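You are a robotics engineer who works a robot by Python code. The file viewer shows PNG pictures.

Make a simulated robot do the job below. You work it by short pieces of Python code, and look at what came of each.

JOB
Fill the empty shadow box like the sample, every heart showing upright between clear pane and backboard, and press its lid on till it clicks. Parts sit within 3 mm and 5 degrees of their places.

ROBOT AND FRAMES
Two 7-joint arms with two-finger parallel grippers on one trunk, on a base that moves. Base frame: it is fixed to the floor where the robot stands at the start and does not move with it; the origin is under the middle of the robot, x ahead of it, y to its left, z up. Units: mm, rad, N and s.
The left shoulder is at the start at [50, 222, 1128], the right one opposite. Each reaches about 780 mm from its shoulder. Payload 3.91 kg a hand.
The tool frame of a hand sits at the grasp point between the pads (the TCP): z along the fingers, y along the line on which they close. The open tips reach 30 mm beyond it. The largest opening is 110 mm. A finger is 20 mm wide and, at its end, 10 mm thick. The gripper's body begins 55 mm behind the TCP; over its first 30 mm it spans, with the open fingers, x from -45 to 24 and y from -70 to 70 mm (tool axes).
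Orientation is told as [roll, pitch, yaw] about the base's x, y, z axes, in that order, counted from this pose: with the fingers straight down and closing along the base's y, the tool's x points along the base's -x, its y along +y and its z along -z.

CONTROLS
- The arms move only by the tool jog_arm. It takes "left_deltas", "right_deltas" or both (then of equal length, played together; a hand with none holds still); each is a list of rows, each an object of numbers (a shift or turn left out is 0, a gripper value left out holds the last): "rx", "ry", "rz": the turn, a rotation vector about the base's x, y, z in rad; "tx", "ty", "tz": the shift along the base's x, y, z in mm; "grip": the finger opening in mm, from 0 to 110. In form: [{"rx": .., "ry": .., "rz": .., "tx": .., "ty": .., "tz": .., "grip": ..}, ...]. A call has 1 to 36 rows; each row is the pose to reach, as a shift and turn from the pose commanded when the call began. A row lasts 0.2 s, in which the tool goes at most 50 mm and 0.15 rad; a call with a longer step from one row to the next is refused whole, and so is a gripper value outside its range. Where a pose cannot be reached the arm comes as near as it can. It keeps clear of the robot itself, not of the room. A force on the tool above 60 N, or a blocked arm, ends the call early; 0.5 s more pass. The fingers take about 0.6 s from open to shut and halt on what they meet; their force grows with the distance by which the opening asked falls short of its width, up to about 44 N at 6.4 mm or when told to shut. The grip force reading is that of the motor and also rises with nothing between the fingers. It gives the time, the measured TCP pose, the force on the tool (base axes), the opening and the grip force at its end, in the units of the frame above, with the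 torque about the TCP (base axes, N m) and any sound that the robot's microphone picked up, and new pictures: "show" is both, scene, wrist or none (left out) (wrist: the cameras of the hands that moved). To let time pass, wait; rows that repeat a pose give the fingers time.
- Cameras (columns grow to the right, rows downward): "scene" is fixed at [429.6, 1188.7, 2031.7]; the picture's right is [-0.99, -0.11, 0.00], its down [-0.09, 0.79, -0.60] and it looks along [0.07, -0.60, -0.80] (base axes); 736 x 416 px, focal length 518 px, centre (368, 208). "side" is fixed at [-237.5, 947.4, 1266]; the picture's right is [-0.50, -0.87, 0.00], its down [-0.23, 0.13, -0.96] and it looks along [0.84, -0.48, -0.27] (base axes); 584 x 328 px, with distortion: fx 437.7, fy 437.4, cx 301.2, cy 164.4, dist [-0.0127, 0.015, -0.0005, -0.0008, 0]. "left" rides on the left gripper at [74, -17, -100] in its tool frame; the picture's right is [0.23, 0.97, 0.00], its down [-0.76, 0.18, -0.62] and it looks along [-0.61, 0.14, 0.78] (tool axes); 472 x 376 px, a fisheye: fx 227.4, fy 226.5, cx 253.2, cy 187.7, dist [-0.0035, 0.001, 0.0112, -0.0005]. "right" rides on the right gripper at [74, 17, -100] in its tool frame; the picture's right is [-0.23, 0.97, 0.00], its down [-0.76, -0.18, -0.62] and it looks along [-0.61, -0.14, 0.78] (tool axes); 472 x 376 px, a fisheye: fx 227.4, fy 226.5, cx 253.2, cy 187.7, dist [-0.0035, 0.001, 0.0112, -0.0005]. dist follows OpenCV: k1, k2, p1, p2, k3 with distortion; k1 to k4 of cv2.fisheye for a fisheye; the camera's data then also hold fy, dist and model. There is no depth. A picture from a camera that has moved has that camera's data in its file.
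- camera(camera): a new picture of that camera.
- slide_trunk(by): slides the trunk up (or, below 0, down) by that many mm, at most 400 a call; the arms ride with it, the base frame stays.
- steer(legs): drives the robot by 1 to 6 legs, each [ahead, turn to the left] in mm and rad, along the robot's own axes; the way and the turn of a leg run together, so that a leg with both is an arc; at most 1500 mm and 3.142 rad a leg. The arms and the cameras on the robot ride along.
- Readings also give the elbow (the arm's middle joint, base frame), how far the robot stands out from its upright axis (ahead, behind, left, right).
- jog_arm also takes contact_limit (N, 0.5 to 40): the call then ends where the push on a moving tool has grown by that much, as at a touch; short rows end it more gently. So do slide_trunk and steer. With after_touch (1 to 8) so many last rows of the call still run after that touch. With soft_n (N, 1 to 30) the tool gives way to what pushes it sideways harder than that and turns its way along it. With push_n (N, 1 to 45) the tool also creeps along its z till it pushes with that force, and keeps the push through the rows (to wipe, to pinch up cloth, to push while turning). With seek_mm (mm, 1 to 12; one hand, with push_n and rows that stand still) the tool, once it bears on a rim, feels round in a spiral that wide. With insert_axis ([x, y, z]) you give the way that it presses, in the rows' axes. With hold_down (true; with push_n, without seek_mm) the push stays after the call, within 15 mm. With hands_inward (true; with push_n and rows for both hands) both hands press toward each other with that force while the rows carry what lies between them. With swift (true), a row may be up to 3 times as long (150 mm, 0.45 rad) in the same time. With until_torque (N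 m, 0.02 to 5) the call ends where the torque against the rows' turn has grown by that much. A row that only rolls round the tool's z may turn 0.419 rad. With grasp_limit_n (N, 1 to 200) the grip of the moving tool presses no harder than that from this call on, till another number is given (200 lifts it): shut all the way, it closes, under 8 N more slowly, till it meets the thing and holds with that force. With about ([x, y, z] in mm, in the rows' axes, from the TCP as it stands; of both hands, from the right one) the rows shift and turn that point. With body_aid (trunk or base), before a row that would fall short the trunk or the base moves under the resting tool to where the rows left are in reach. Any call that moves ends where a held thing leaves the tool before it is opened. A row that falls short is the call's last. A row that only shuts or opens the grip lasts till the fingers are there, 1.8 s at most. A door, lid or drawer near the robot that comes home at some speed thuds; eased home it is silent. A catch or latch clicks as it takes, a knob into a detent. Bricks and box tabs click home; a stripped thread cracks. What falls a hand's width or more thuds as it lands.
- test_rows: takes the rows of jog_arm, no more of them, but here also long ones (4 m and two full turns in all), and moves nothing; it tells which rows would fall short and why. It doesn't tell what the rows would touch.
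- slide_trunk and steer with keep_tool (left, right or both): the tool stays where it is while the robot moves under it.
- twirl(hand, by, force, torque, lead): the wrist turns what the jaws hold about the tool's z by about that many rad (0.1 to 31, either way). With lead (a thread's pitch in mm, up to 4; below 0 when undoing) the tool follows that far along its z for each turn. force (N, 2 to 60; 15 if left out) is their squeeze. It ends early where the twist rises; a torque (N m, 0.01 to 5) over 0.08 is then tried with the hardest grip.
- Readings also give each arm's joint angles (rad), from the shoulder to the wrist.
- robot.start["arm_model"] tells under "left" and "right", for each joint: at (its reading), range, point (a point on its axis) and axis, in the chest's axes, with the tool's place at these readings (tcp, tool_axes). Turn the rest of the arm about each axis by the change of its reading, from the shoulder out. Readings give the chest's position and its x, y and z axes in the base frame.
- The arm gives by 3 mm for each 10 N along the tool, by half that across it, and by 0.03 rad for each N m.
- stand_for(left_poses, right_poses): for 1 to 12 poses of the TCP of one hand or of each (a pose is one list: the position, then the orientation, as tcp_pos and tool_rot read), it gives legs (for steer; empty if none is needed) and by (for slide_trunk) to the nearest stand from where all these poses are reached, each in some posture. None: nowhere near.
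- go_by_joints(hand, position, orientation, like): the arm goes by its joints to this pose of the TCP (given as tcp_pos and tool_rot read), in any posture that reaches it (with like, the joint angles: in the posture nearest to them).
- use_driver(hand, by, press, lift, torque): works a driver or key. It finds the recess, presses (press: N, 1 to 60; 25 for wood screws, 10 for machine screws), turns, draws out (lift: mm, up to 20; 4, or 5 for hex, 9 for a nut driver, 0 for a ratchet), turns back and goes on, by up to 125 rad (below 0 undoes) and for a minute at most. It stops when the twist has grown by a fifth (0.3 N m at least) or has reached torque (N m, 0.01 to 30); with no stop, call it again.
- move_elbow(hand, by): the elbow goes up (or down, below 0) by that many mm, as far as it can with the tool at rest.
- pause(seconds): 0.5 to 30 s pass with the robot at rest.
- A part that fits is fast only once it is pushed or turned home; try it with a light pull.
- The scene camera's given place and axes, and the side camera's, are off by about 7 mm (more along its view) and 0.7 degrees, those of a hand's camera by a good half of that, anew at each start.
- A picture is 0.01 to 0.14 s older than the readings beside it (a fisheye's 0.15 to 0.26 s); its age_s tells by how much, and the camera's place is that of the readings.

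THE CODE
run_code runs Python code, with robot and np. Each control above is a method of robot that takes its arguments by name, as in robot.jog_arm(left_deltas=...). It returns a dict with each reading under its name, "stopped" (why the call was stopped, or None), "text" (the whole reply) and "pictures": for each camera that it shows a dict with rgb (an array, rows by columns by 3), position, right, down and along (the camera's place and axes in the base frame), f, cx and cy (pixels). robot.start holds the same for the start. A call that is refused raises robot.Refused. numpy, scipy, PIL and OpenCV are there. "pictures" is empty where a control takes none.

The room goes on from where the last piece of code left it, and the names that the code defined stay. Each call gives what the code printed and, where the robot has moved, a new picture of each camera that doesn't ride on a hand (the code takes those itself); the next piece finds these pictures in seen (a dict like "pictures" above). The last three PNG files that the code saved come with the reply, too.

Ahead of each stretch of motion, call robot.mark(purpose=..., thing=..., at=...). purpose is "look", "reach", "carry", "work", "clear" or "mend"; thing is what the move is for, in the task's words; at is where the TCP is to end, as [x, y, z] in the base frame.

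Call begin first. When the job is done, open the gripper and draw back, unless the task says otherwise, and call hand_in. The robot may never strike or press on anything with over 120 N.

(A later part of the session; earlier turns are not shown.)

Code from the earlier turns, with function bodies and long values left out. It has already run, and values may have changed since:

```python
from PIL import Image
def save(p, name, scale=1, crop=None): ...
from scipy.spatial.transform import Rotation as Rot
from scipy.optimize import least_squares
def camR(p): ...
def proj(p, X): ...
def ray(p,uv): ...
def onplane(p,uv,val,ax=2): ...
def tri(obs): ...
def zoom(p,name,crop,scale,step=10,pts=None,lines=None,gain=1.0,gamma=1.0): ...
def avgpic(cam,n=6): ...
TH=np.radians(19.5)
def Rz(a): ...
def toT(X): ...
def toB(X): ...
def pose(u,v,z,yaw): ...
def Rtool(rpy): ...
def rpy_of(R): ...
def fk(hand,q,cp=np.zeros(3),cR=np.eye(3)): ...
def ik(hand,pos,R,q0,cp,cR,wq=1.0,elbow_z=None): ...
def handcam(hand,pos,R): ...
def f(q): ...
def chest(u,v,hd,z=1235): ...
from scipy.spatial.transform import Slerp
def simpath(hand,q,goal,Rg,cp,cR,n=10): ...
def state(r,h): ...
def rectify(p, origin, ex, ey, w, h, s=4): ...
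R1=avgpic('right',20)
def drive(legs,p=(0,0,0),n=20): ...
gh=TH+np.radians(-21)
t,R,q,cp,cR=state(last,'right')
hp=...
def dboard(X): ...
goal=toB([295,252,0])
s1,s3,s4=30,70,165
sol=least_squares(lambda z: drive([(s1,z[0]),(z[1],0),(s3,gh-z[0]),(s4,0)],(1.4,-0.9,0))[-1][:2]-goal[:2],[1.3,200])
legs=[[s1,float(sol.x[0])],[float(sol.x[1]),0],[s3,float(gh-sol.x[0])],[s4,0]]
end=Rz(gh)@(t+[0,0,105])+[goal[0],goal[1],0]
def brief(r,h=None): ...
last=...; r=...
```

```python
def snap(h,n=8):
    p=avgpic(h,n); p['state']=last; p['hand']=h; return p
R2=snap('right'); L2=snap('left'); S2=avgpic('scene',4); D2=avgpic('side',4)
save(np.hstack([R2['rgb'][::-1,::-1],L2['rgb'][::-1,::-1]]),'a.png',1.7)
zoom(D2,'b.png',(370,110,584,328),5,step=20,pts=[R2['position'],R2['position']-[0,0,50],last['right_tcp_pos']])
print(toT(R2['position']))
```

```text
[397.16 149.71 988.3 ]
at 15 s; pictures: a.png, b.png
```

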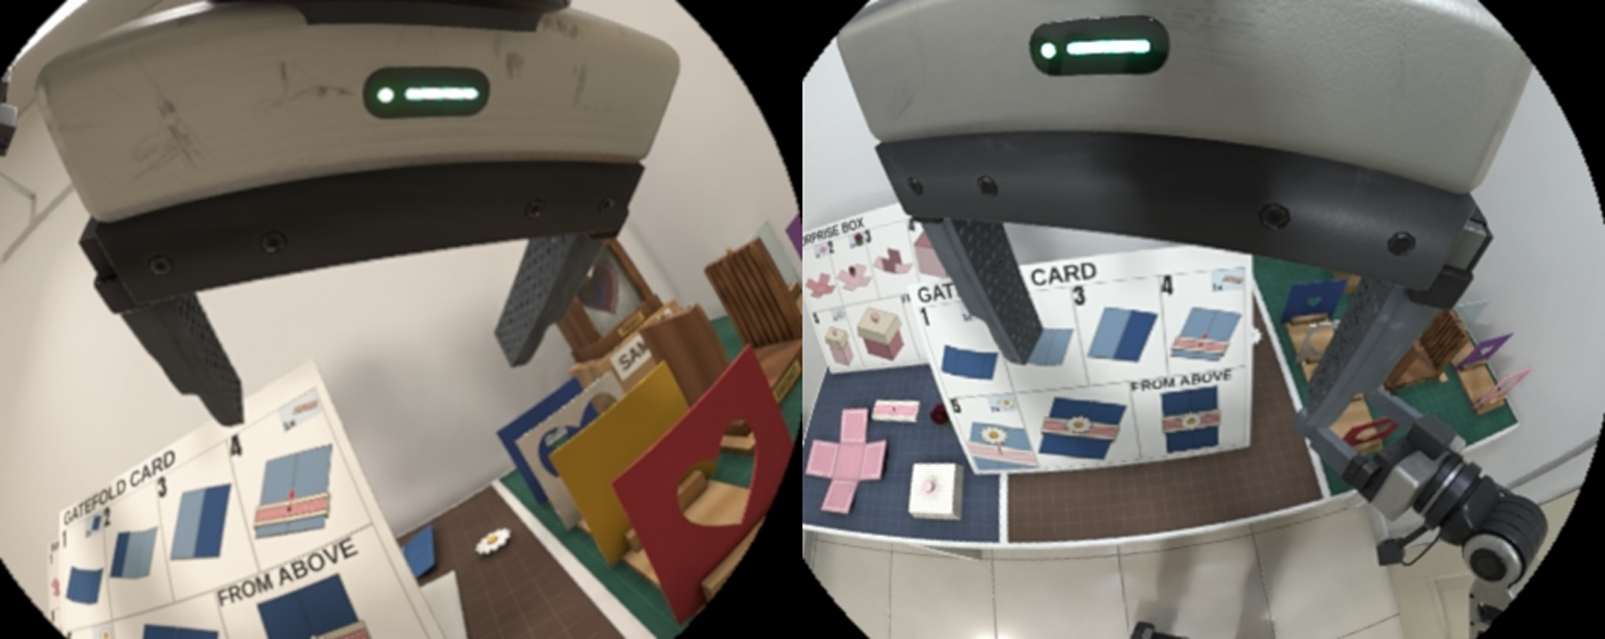

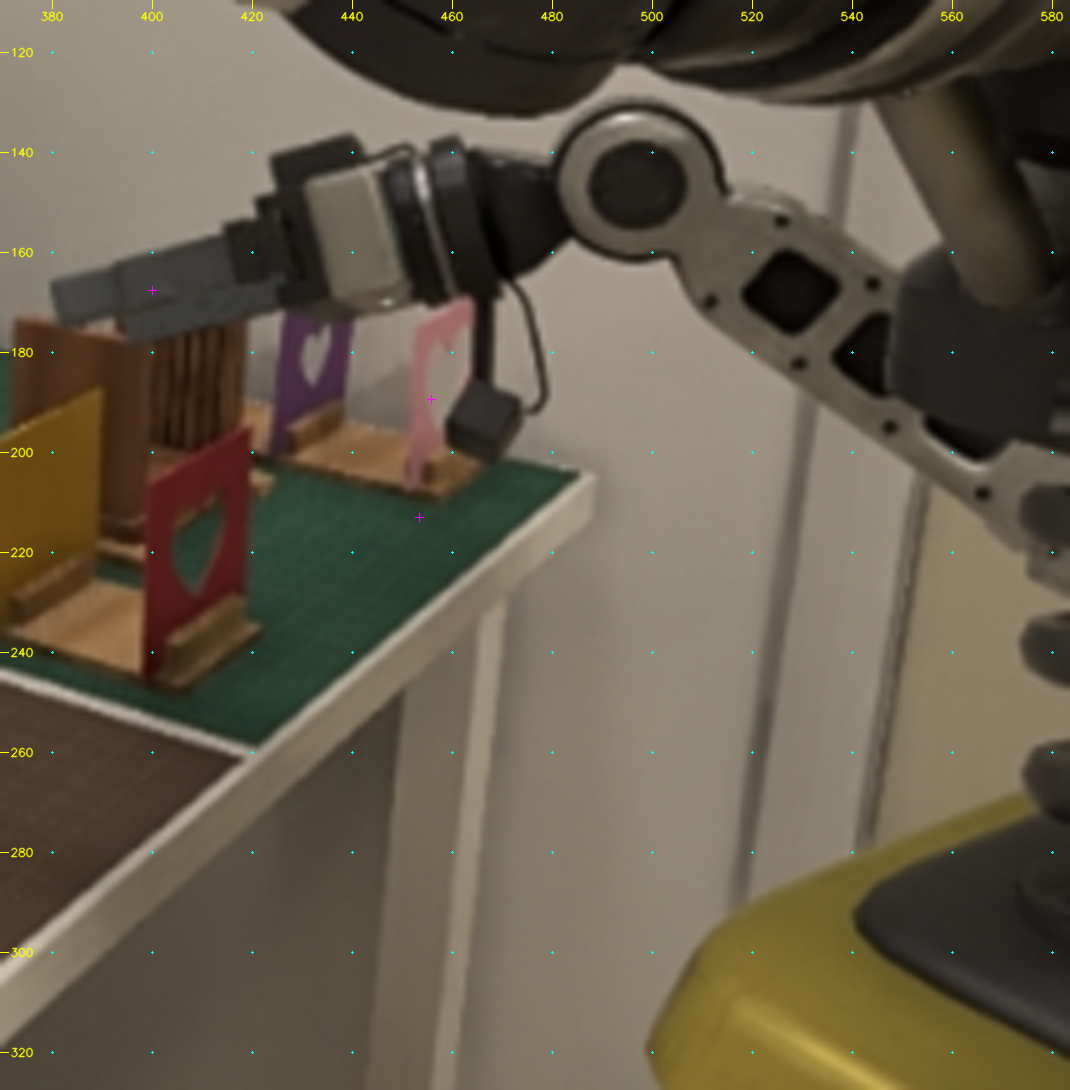

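```python
r=robot.steer(legs=[[165,0]]); last=r; brief(r)
R3=snap('right'); L3=snap('left'); S3=avgpic('scene',4); D3=avgpic('side',4)
save(R3['rgb'][::-1,::-1],'a.png',2.2)
save(L3['rgb'][::-1,::-1],'b.png',2.2)
```

```text
time_s: 16.6
left_tcp_pos: [509.1, 482.6, 1247.2]
left_tool_rot: [-0.002, 0.005, -0.025]
left_ft_force: [0.8, -0.7, 0.8]
left_wrist_torque: [-0.03, 0.07, 0.01]
left_finger_gap: 110.2
left_gripper_force: 0.0
left_joint angles: [2.196, 0.803, -1.511, 2.066, -0.934, 1.791, -1.789]
left_elbow: [436.6, 753.6, 1364.8]
right_tcp_pos: [610.1, 314.7, 1011.6]
right_tool_rot: [0.742, -1.081, -0.092]
right_ft_force: [0.7, 0.0, -0.6]
right_wrist_torque: [0.03, -0.01, 0.04]
right_finger_gap: 109.9
right_gripper_force: 0.1
right_joint angles: [0.016, 0.223, -0.494, 2.239, 0.367, -0.92, 0.232]
right_elbow: [262.3, 56.9, 939.7]
trunk travel left (down, up): [-475.0, 7.0]
robot x, y, heading: [195.5, 339.2, -0.025]
chest position: [200.0, 337.0, 1234.3]
stops so far: 1
left T tcp [ 640.99  284.98 1247.2 ] elbow [ 663.11  564.63 1364.8 ]
right T tcp [ 680.15   92.99 1011.6 ] elbow [266.25 -33.92 939.7 ]
at 17 s; pictures: scene, side, a.png, b.png
```

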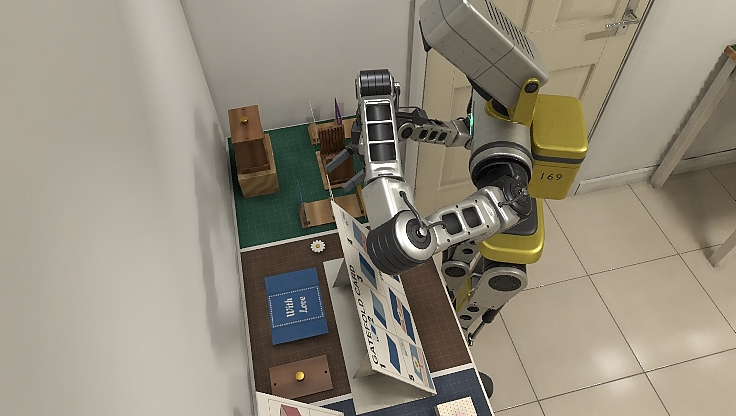

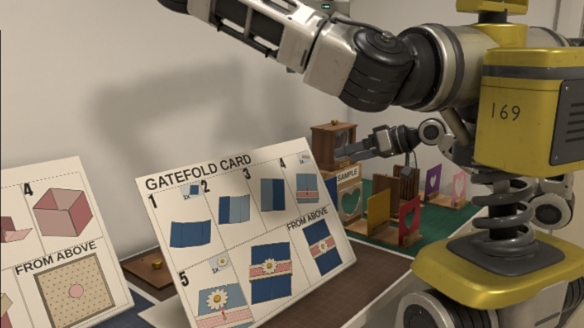

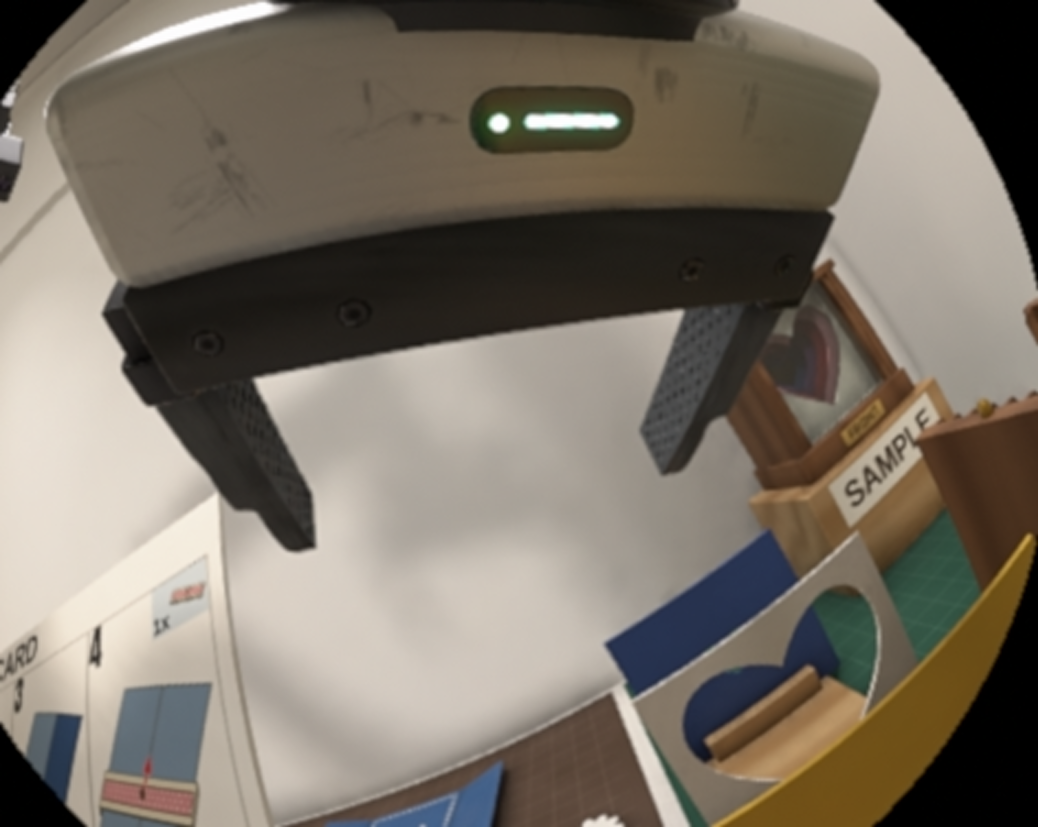

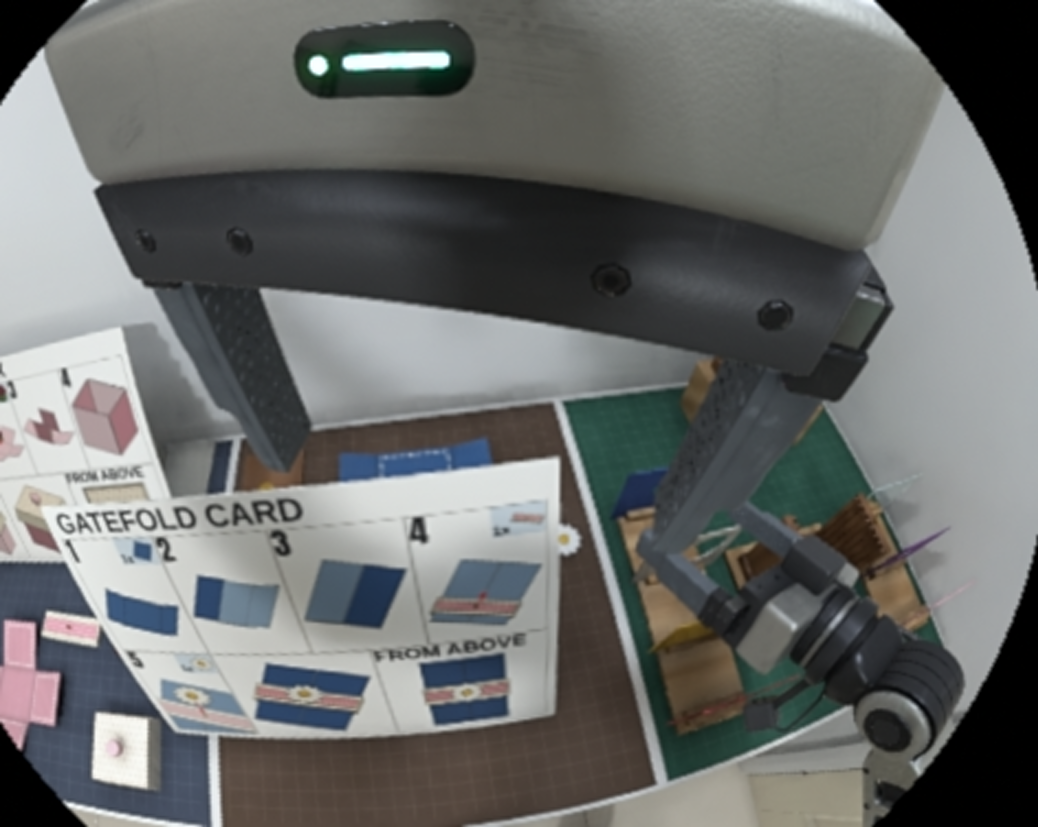

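```python
R3=snap('right',20)
im=rectify(R3,toB([875,-50,1035]),toB([0,-1,0]),[0,0,-1],150,140,5)
def enh(im,lo=45,gain=3,sat=3):
    f_=im.astype(float)*np.array([0.92,1,1.08]); g=f_.mean(2,keepdims=True)
    return np.clip((g-lo)*gain+(f_-g)*gain*sat+30,0,255).astype(np.uint8)
Image.fromarray(np.hstack([im,enh(im)])).save('a.png')
zoom(L2,'b.png',(35,115,200,225),7,gamma=0.65)
zoom(R2,'c.png',(0,150,90,260),8,gamma=0.65)
```

```text
at 17 s; pictures: a.png, b.png, c.png
```

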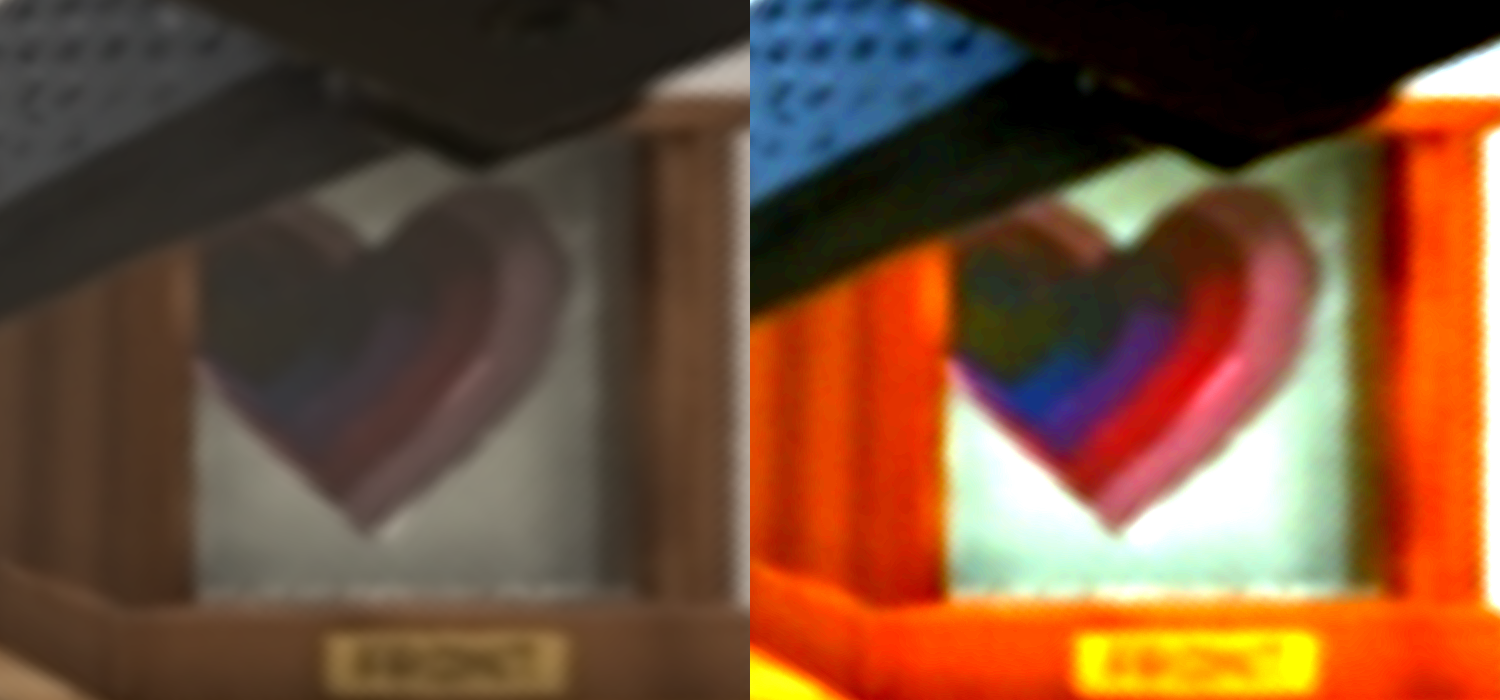

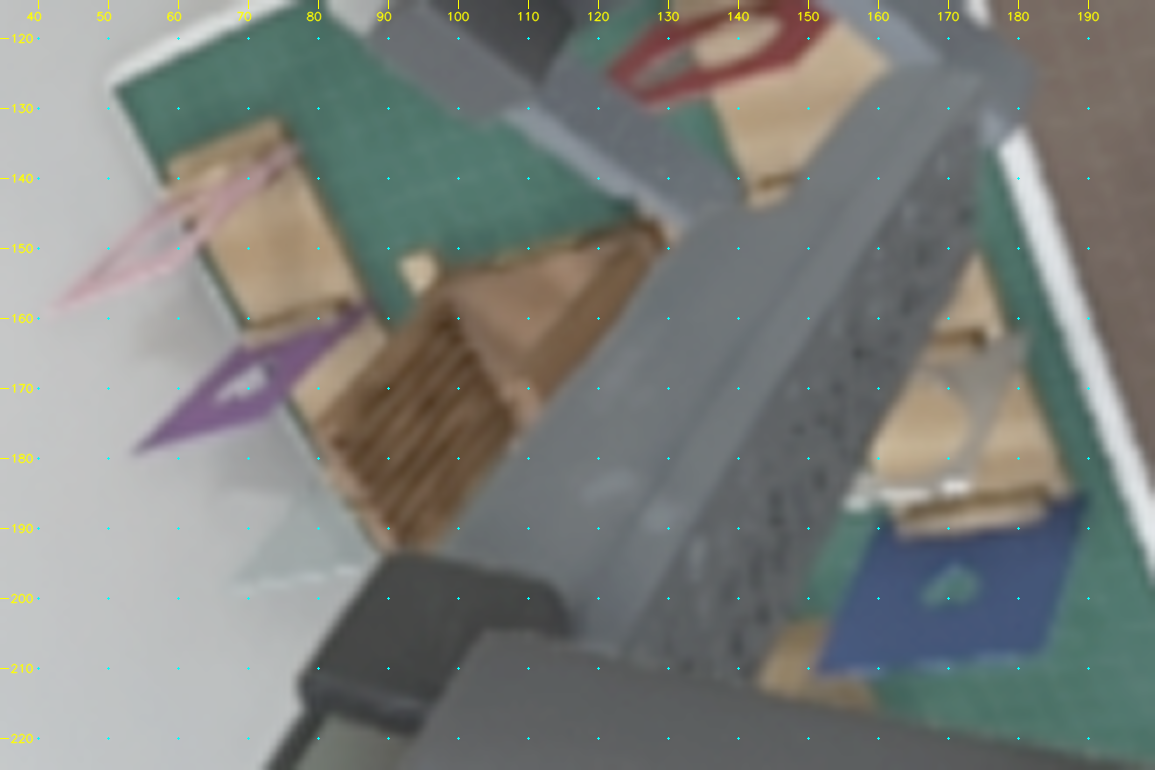

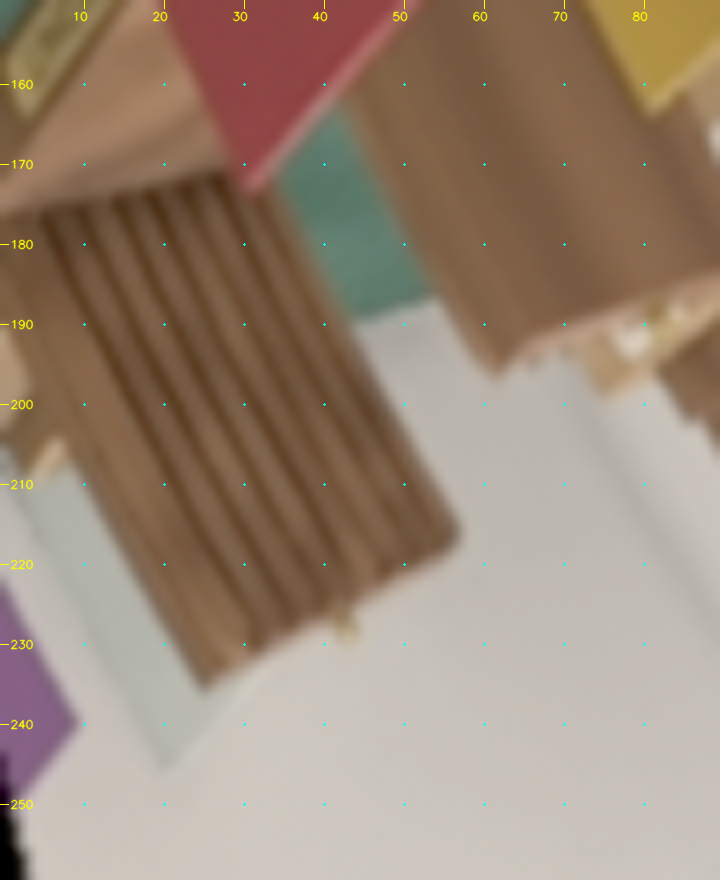

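```python
def mkrows(h,way,step=40,astep=0.13,r=None,ease=True,rad=0):
    """way: list of (pos_base, R or None, grip or None); returns rows along the polyline (corners rounded by rad)."""
    r=r or last
    t0,Rc,_,_,_=state(r,h); g0=r[h+'_finger_gap']
    Ps=[t0]; Rs=[Rc]; Gs=[None]
    for p,R,g in way:
        Ps.append(np.array(p,float)); Rs.append(Rs[-1] if R is None else R); Gs.append(g)
    cost=[0]
    for i in range(1,len(Ps)):
        a=np.linalg.norm(Rot.from_matrix(Rs[i]@Rs[i-1].T).as_rotvec())
        cost.append(cost[-1]+max(np.linalg.norm(Ps[i]-Ps[i-1])/step,a/astep,1e-3))
    cost=np.array(cost); sl=Slerp(cost,Rot.from_matrix(Rs)); Ps=np.array(Ps)
    if ease:
        n=int(np.ceil(cost[-1]+1.2)); w=np.ones(n); w[0]=0.5; w[-1]=0.3 if n>1 else 1
    else:
        n=max(1,int(np.ceil(cost[-1]))); w=np.ones(n)
    ss=np.clip(np.cumsum(w)/w.sum()*cost[-1],0,cost[-1])
    def at(s): return np.array([np.interp(s,cost,Ps[:,k]) for k in range(3)])
    rows=[]; gprev=g0; gl=[g0]
    for g in Gs[1:]: gl.append(gl[-1] if g is None else g)
    for s in ss:
        d=min(rad/step,s,cost[-1]-s)
        p=np.mean([at(x) for x in np.linspace(s-d,s+d,9)],0)-t0
        rv=Rot.from_matrix(sl(s).as_matrix()@Rc.T).as_rotvec()
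        row=dict(tx=p[0],ty=p[1],tz=p[2],rx=rv[0],ry=rv[1],rz=rv[2])
        i=min(max(np.searchsorted(cost,s),1),len(cost)-1)
        if any(g is not None for g in Gs[:i+1]): row['grip']=float(np.clip(np.interp(s,cost,gl),0,110))
        rows.append({k:round(float(v),4) for k,v in row.items()})
    return rows
def rowposes(h,rows,r=None):
    t0,Rc,_,_,_=state(r or last,h)
    return [(t0+np.array([w.get(k,0) for k in('tx','ty','tz')]),Rot.from_rotvec([w.get(k,0) for k in('rx','ry','rz')]).as_matrix()@Rc) for w in rows]
def jog(h,rows,quiet=False,**kw):
    global last
    r=robot.jog_arm(**{h+'_deltas':rows},**kw); last=r
    if not quiet: brief(r,h)
    return r
RW=Rtool([0,0,TH-np.pi/2])
rows=mkrows('right',[(toB([622,56,1030]),RW,60)])
print(len(rows))
for p,R in rowposes('right',rows):
    print(toT(p),[round((p+R@np.array(a))[2]) for a in [(0,65,30),(0,-65,30),(110,25,-115)]],toT(p+R@[74,17,-100]),toT(p+R@[0,0,-190]))
print(robot.test_rows(right_deltas=rows)['text'])
```

```text
16
[ 678.19   91.74 1012.22] [1023, 979, 970] [554.28  94.03 992.08] [ 512.14   33.4  1083.8 ]
[ 674.26   89.24 1013.46] [1026, 975, 984] [ 549.9   103.66 1003.88] [ 509.75   43.4  1096.73]
[ 670.33   86.74 1014.71] [1027, 972, 1000] [ 547.52  112.84 1016.08] [ 509.46   52.72 1109.9 ]
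[ 666.4    84.25 1015.95] [1028, 970, 1016] [ 547.12  121.37 1028.51] [ 511.22   61.18 1123.13]
[ 662.47   81.75 1017.19] [1028, 969, 1031] [ 548.62  129.06 1040.95] [ 514.94   68.55 1136.19]
[ 658.54   79.25 1018.44] [1028, 968, 1047] [ 551.95  135.74 1053.24] [ 520.47   74.69 1148.88]
[ 654.61   76.75 1019.68] [1027, 968, 1062] [ 556.97  141.25 1065.18] [ 527.67   79.45 1161.03]
[ 650.68   74.25 1020.92] [1025, 969, 1077] [ 563.56  145.48 1076.6 ] [ 536.35   82.72 1172.44]
[ 646.75   71.75 1022.17] [1023, 971, 1090] [ 571.5   148.28 1087.31] [ 546.29   84.37 1182.94]
[ 642.83   69.25 1023.41] [1020, 974, 1103] [ 580.62  149.58 1097.18] [ 557.27   84.35 1192.39]
[ 638.9    66.75 1024.65] [1017, 977, 1114] [ 590.7   149.33 1106.03] [ 569.04   82.64 1200.63]
[ 634.97   64.25 1025.9 ] [1013, 981, 1124] [ 601.48  147.46 1113.76] [ 581.3    79.19 1207.55]
[ 631.04   61.75 1027.14] [1009, 986, 1133] [ 612.74  143.98 1120.24] [ 593.81   74.04 1213.05]
[ 627.11   59.25 1028.38] [1005, 992, 1139] [ 624.21  138.91 1125.39] [ 606.29   67.23 1217.07]
[ 623.18   56.75 1029.63] [1001, 998, 1144] [ 635.62  132.28 1129.15] [ 618.45   58.82 1219.56]
[ 622.   56. 1030.] [1000, 1000, 1145] [ 638.99  130.   1130.  ] [ 622.     56.01 1220.  ]
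every row is in reach
at 17 s; pictures: scene, side
```

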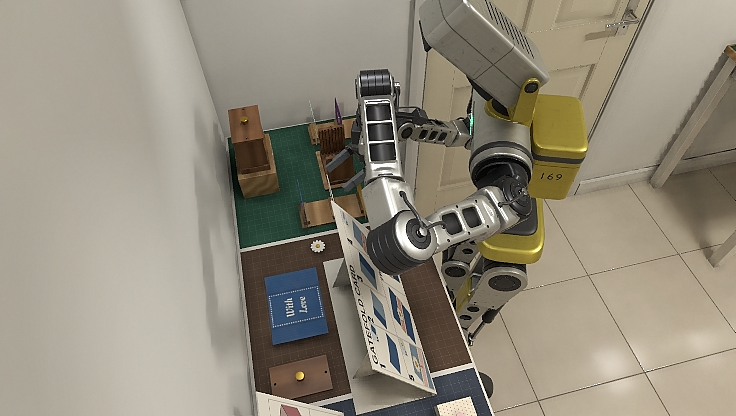

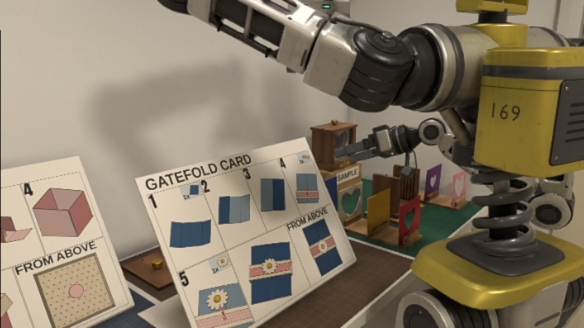

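```python
robot.mark(purpose='reach',thing='yellow backboard',at=[float(x) for x in toB([618,56,930])])
r=jog('right',rows)
R4=snap('right')
save(R4,'a.png',2.4)
```

```text
time_s: 22.4
right_tcp_pos: [565.7, 260.2, 1031.2]
right_tool_rot: [-0.005, -0.003, -1.231]
right_ft_force: [0.4, 0.4, 0.1]
right_wrist_torque: [0.01, 0.03, 0.0]
right_finger_gap: 61.2
right_gripper_force: 0.0
right_joint angles: [1.297, 0.487, -1.312, 1.969, 1.396, -1.782, 2.637]
right_elbow: [500.3, -14.9, 1164.2]
right joints allow a turn about the tool's z of: [0.349, -5.585]
trunk travel left (down, up): [-475.0, 7.0]
robot x, y, heading: [195.5, 339.3, -0.025]
chest position: [196.6, 337.1, 1234.2]
stops so far: 1
right T tcp [ 620.11   56.44 1031.2 ] elbow [ 466.63 -181.05 1164.2 ]
at 22 s; pictures: scene, side, a.png
```

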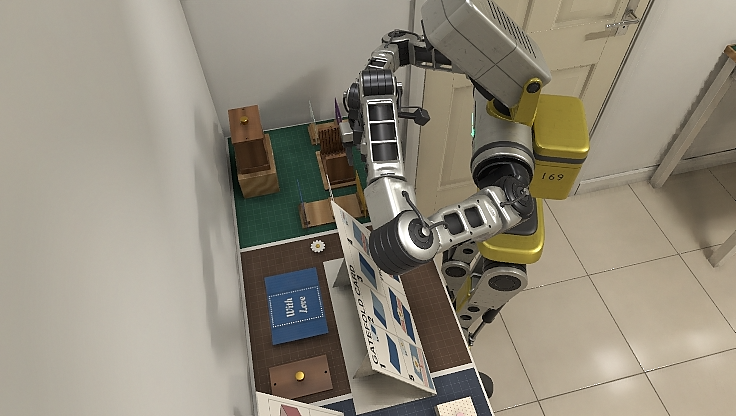

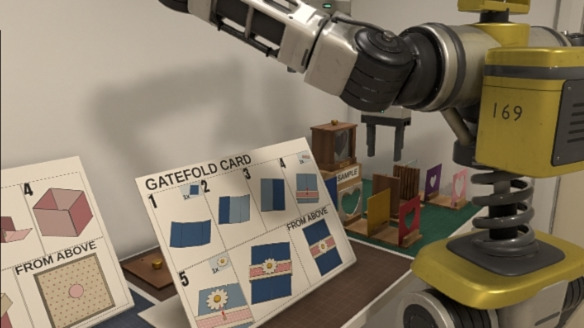

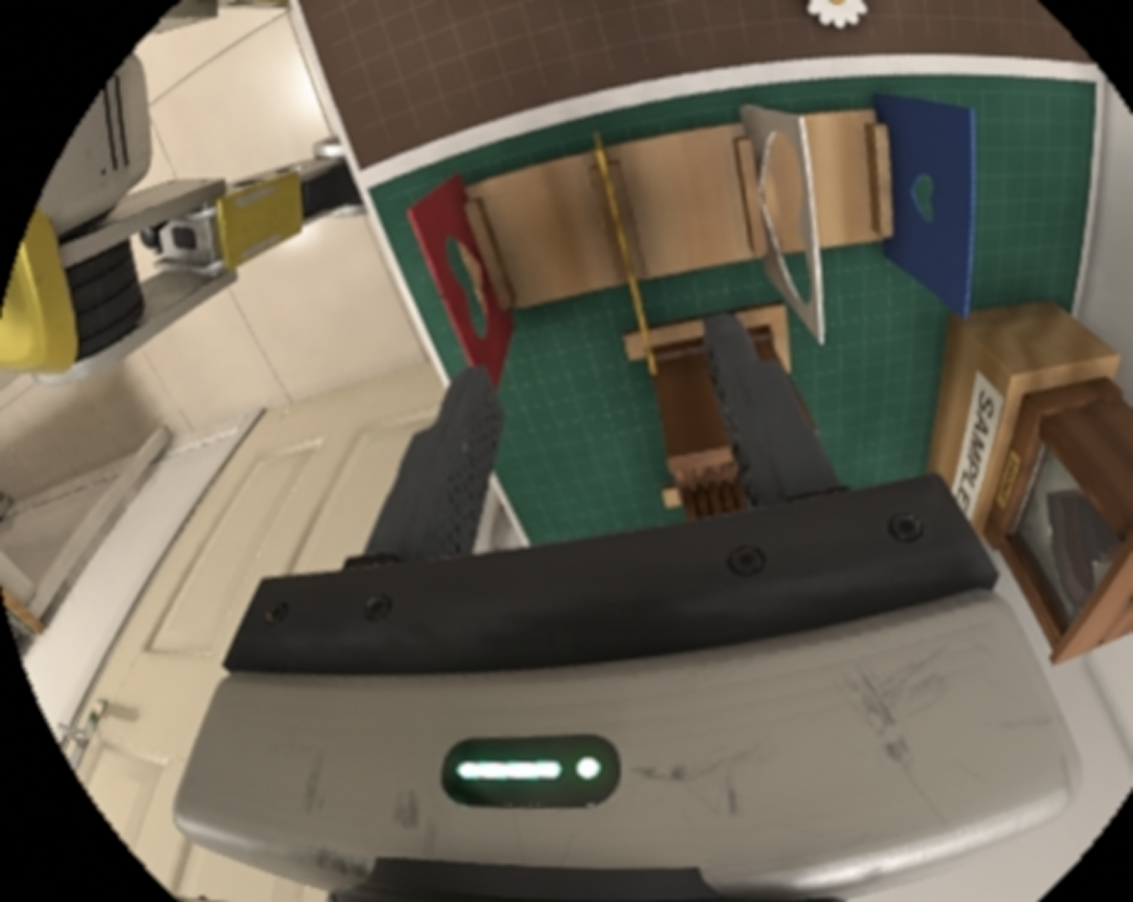

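```python
D4=avgpic('side',4); L4=snap('left')
zoom(R4,'a.png',(145,45,295,215),7,gamma=0.6)
zoom(R4,'b.png',(270,0,420,170),7,gamma=0.6)
zoom(R4,'c.png',(250,115,350,225),10,gamma=0.6)
```

```text
at 22 s; pictures: a.png, b.png, c.png
```

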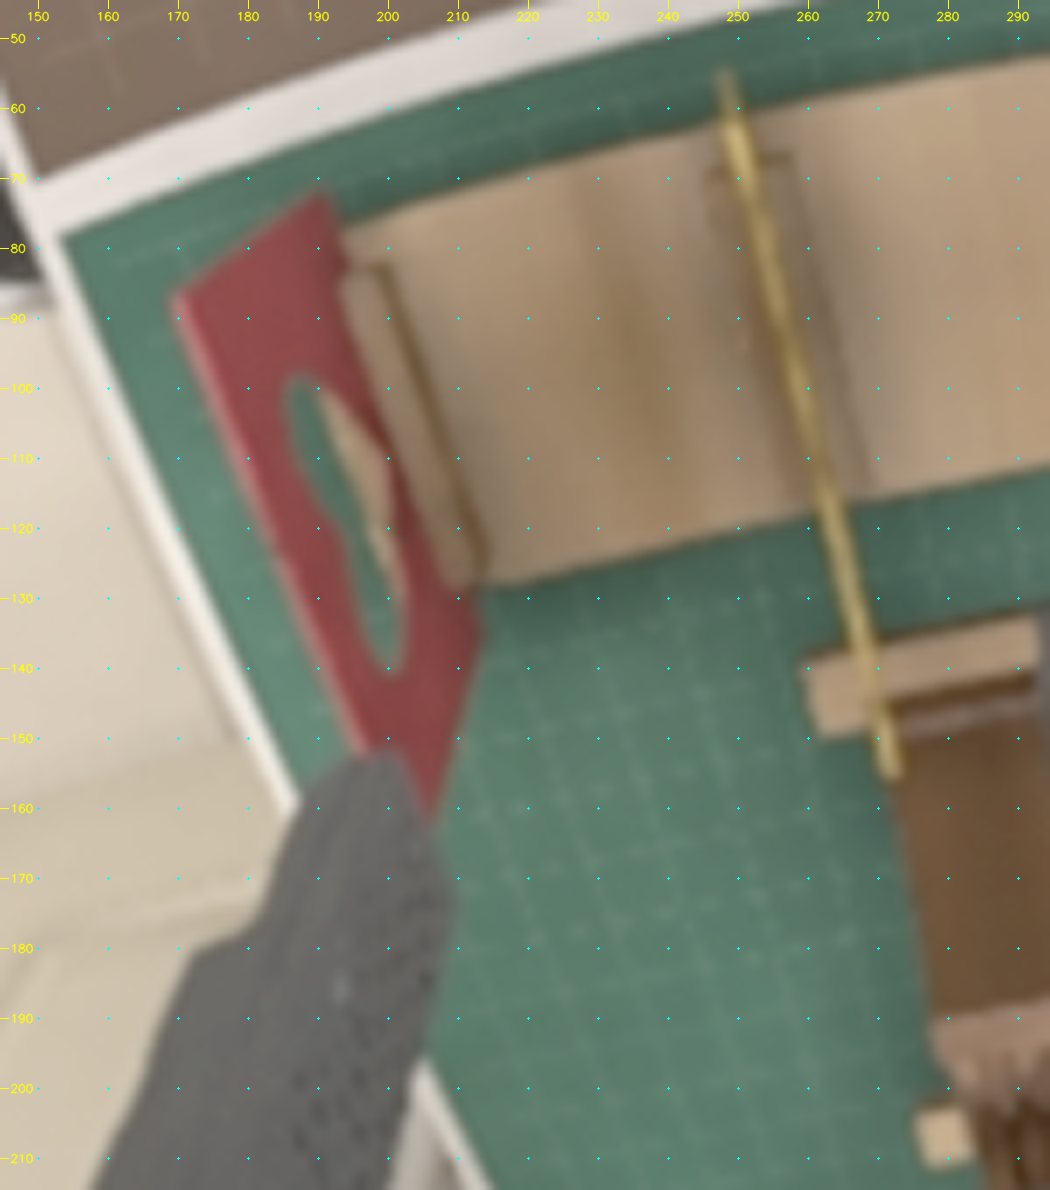

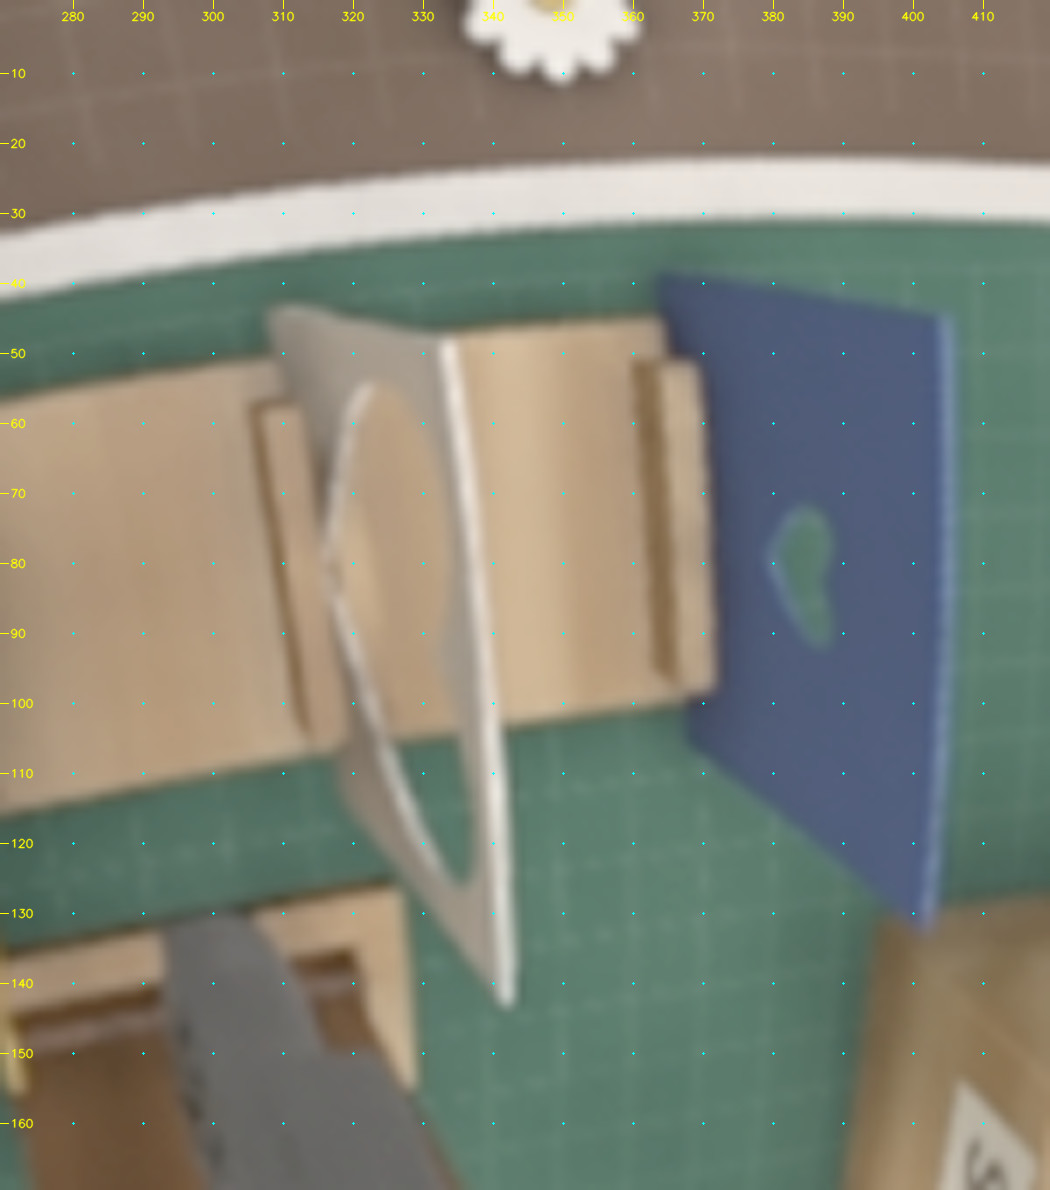

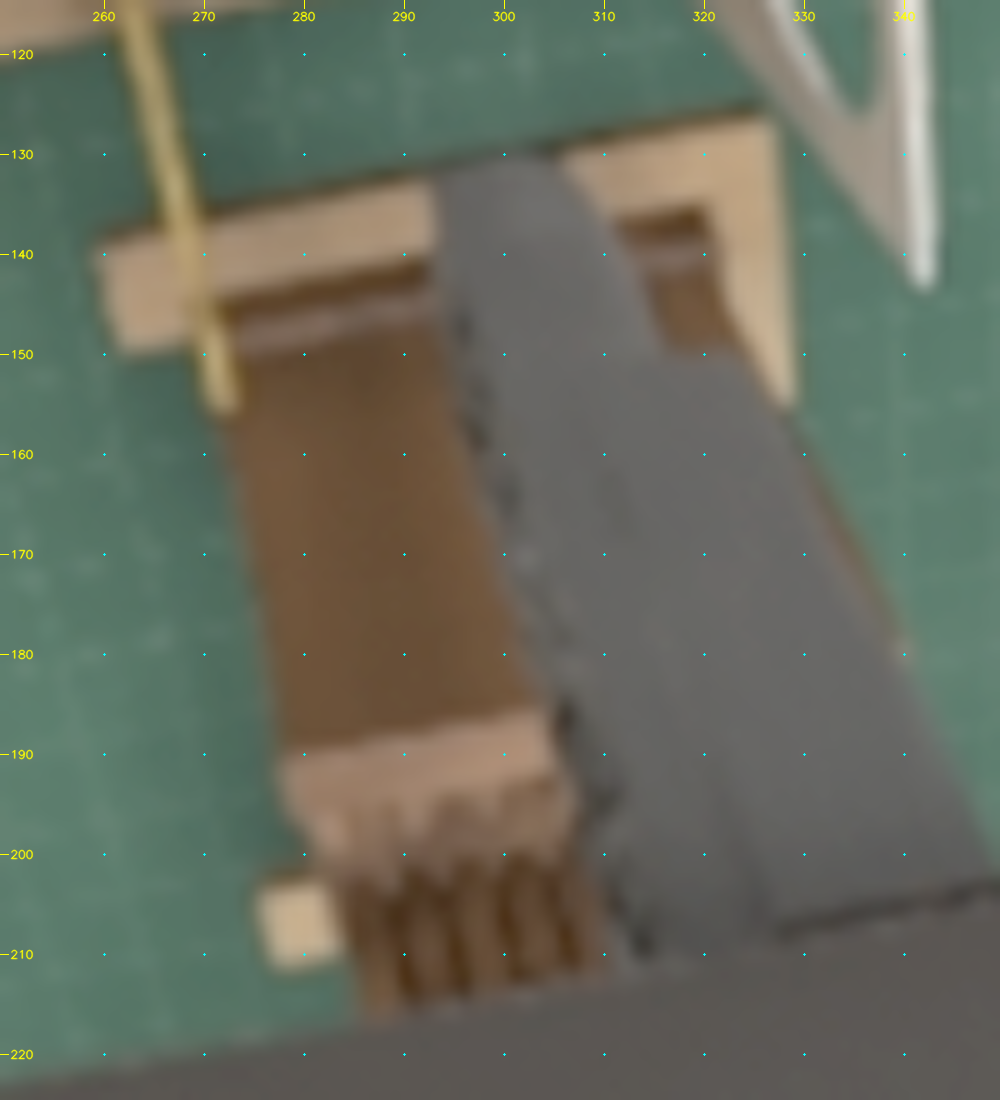

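```python
zoom(R1,'a.png',(240,0,400,150),7,gamma=0.7)
zoom(R2,'b.png',(0,0,190,180),6,gamma=0.7)
zoom(R3,'c.png',(0,0,210,210),5,gamma=0.7)
```

```text
at 22 s; pictures: a.png, b.png, c.png
```

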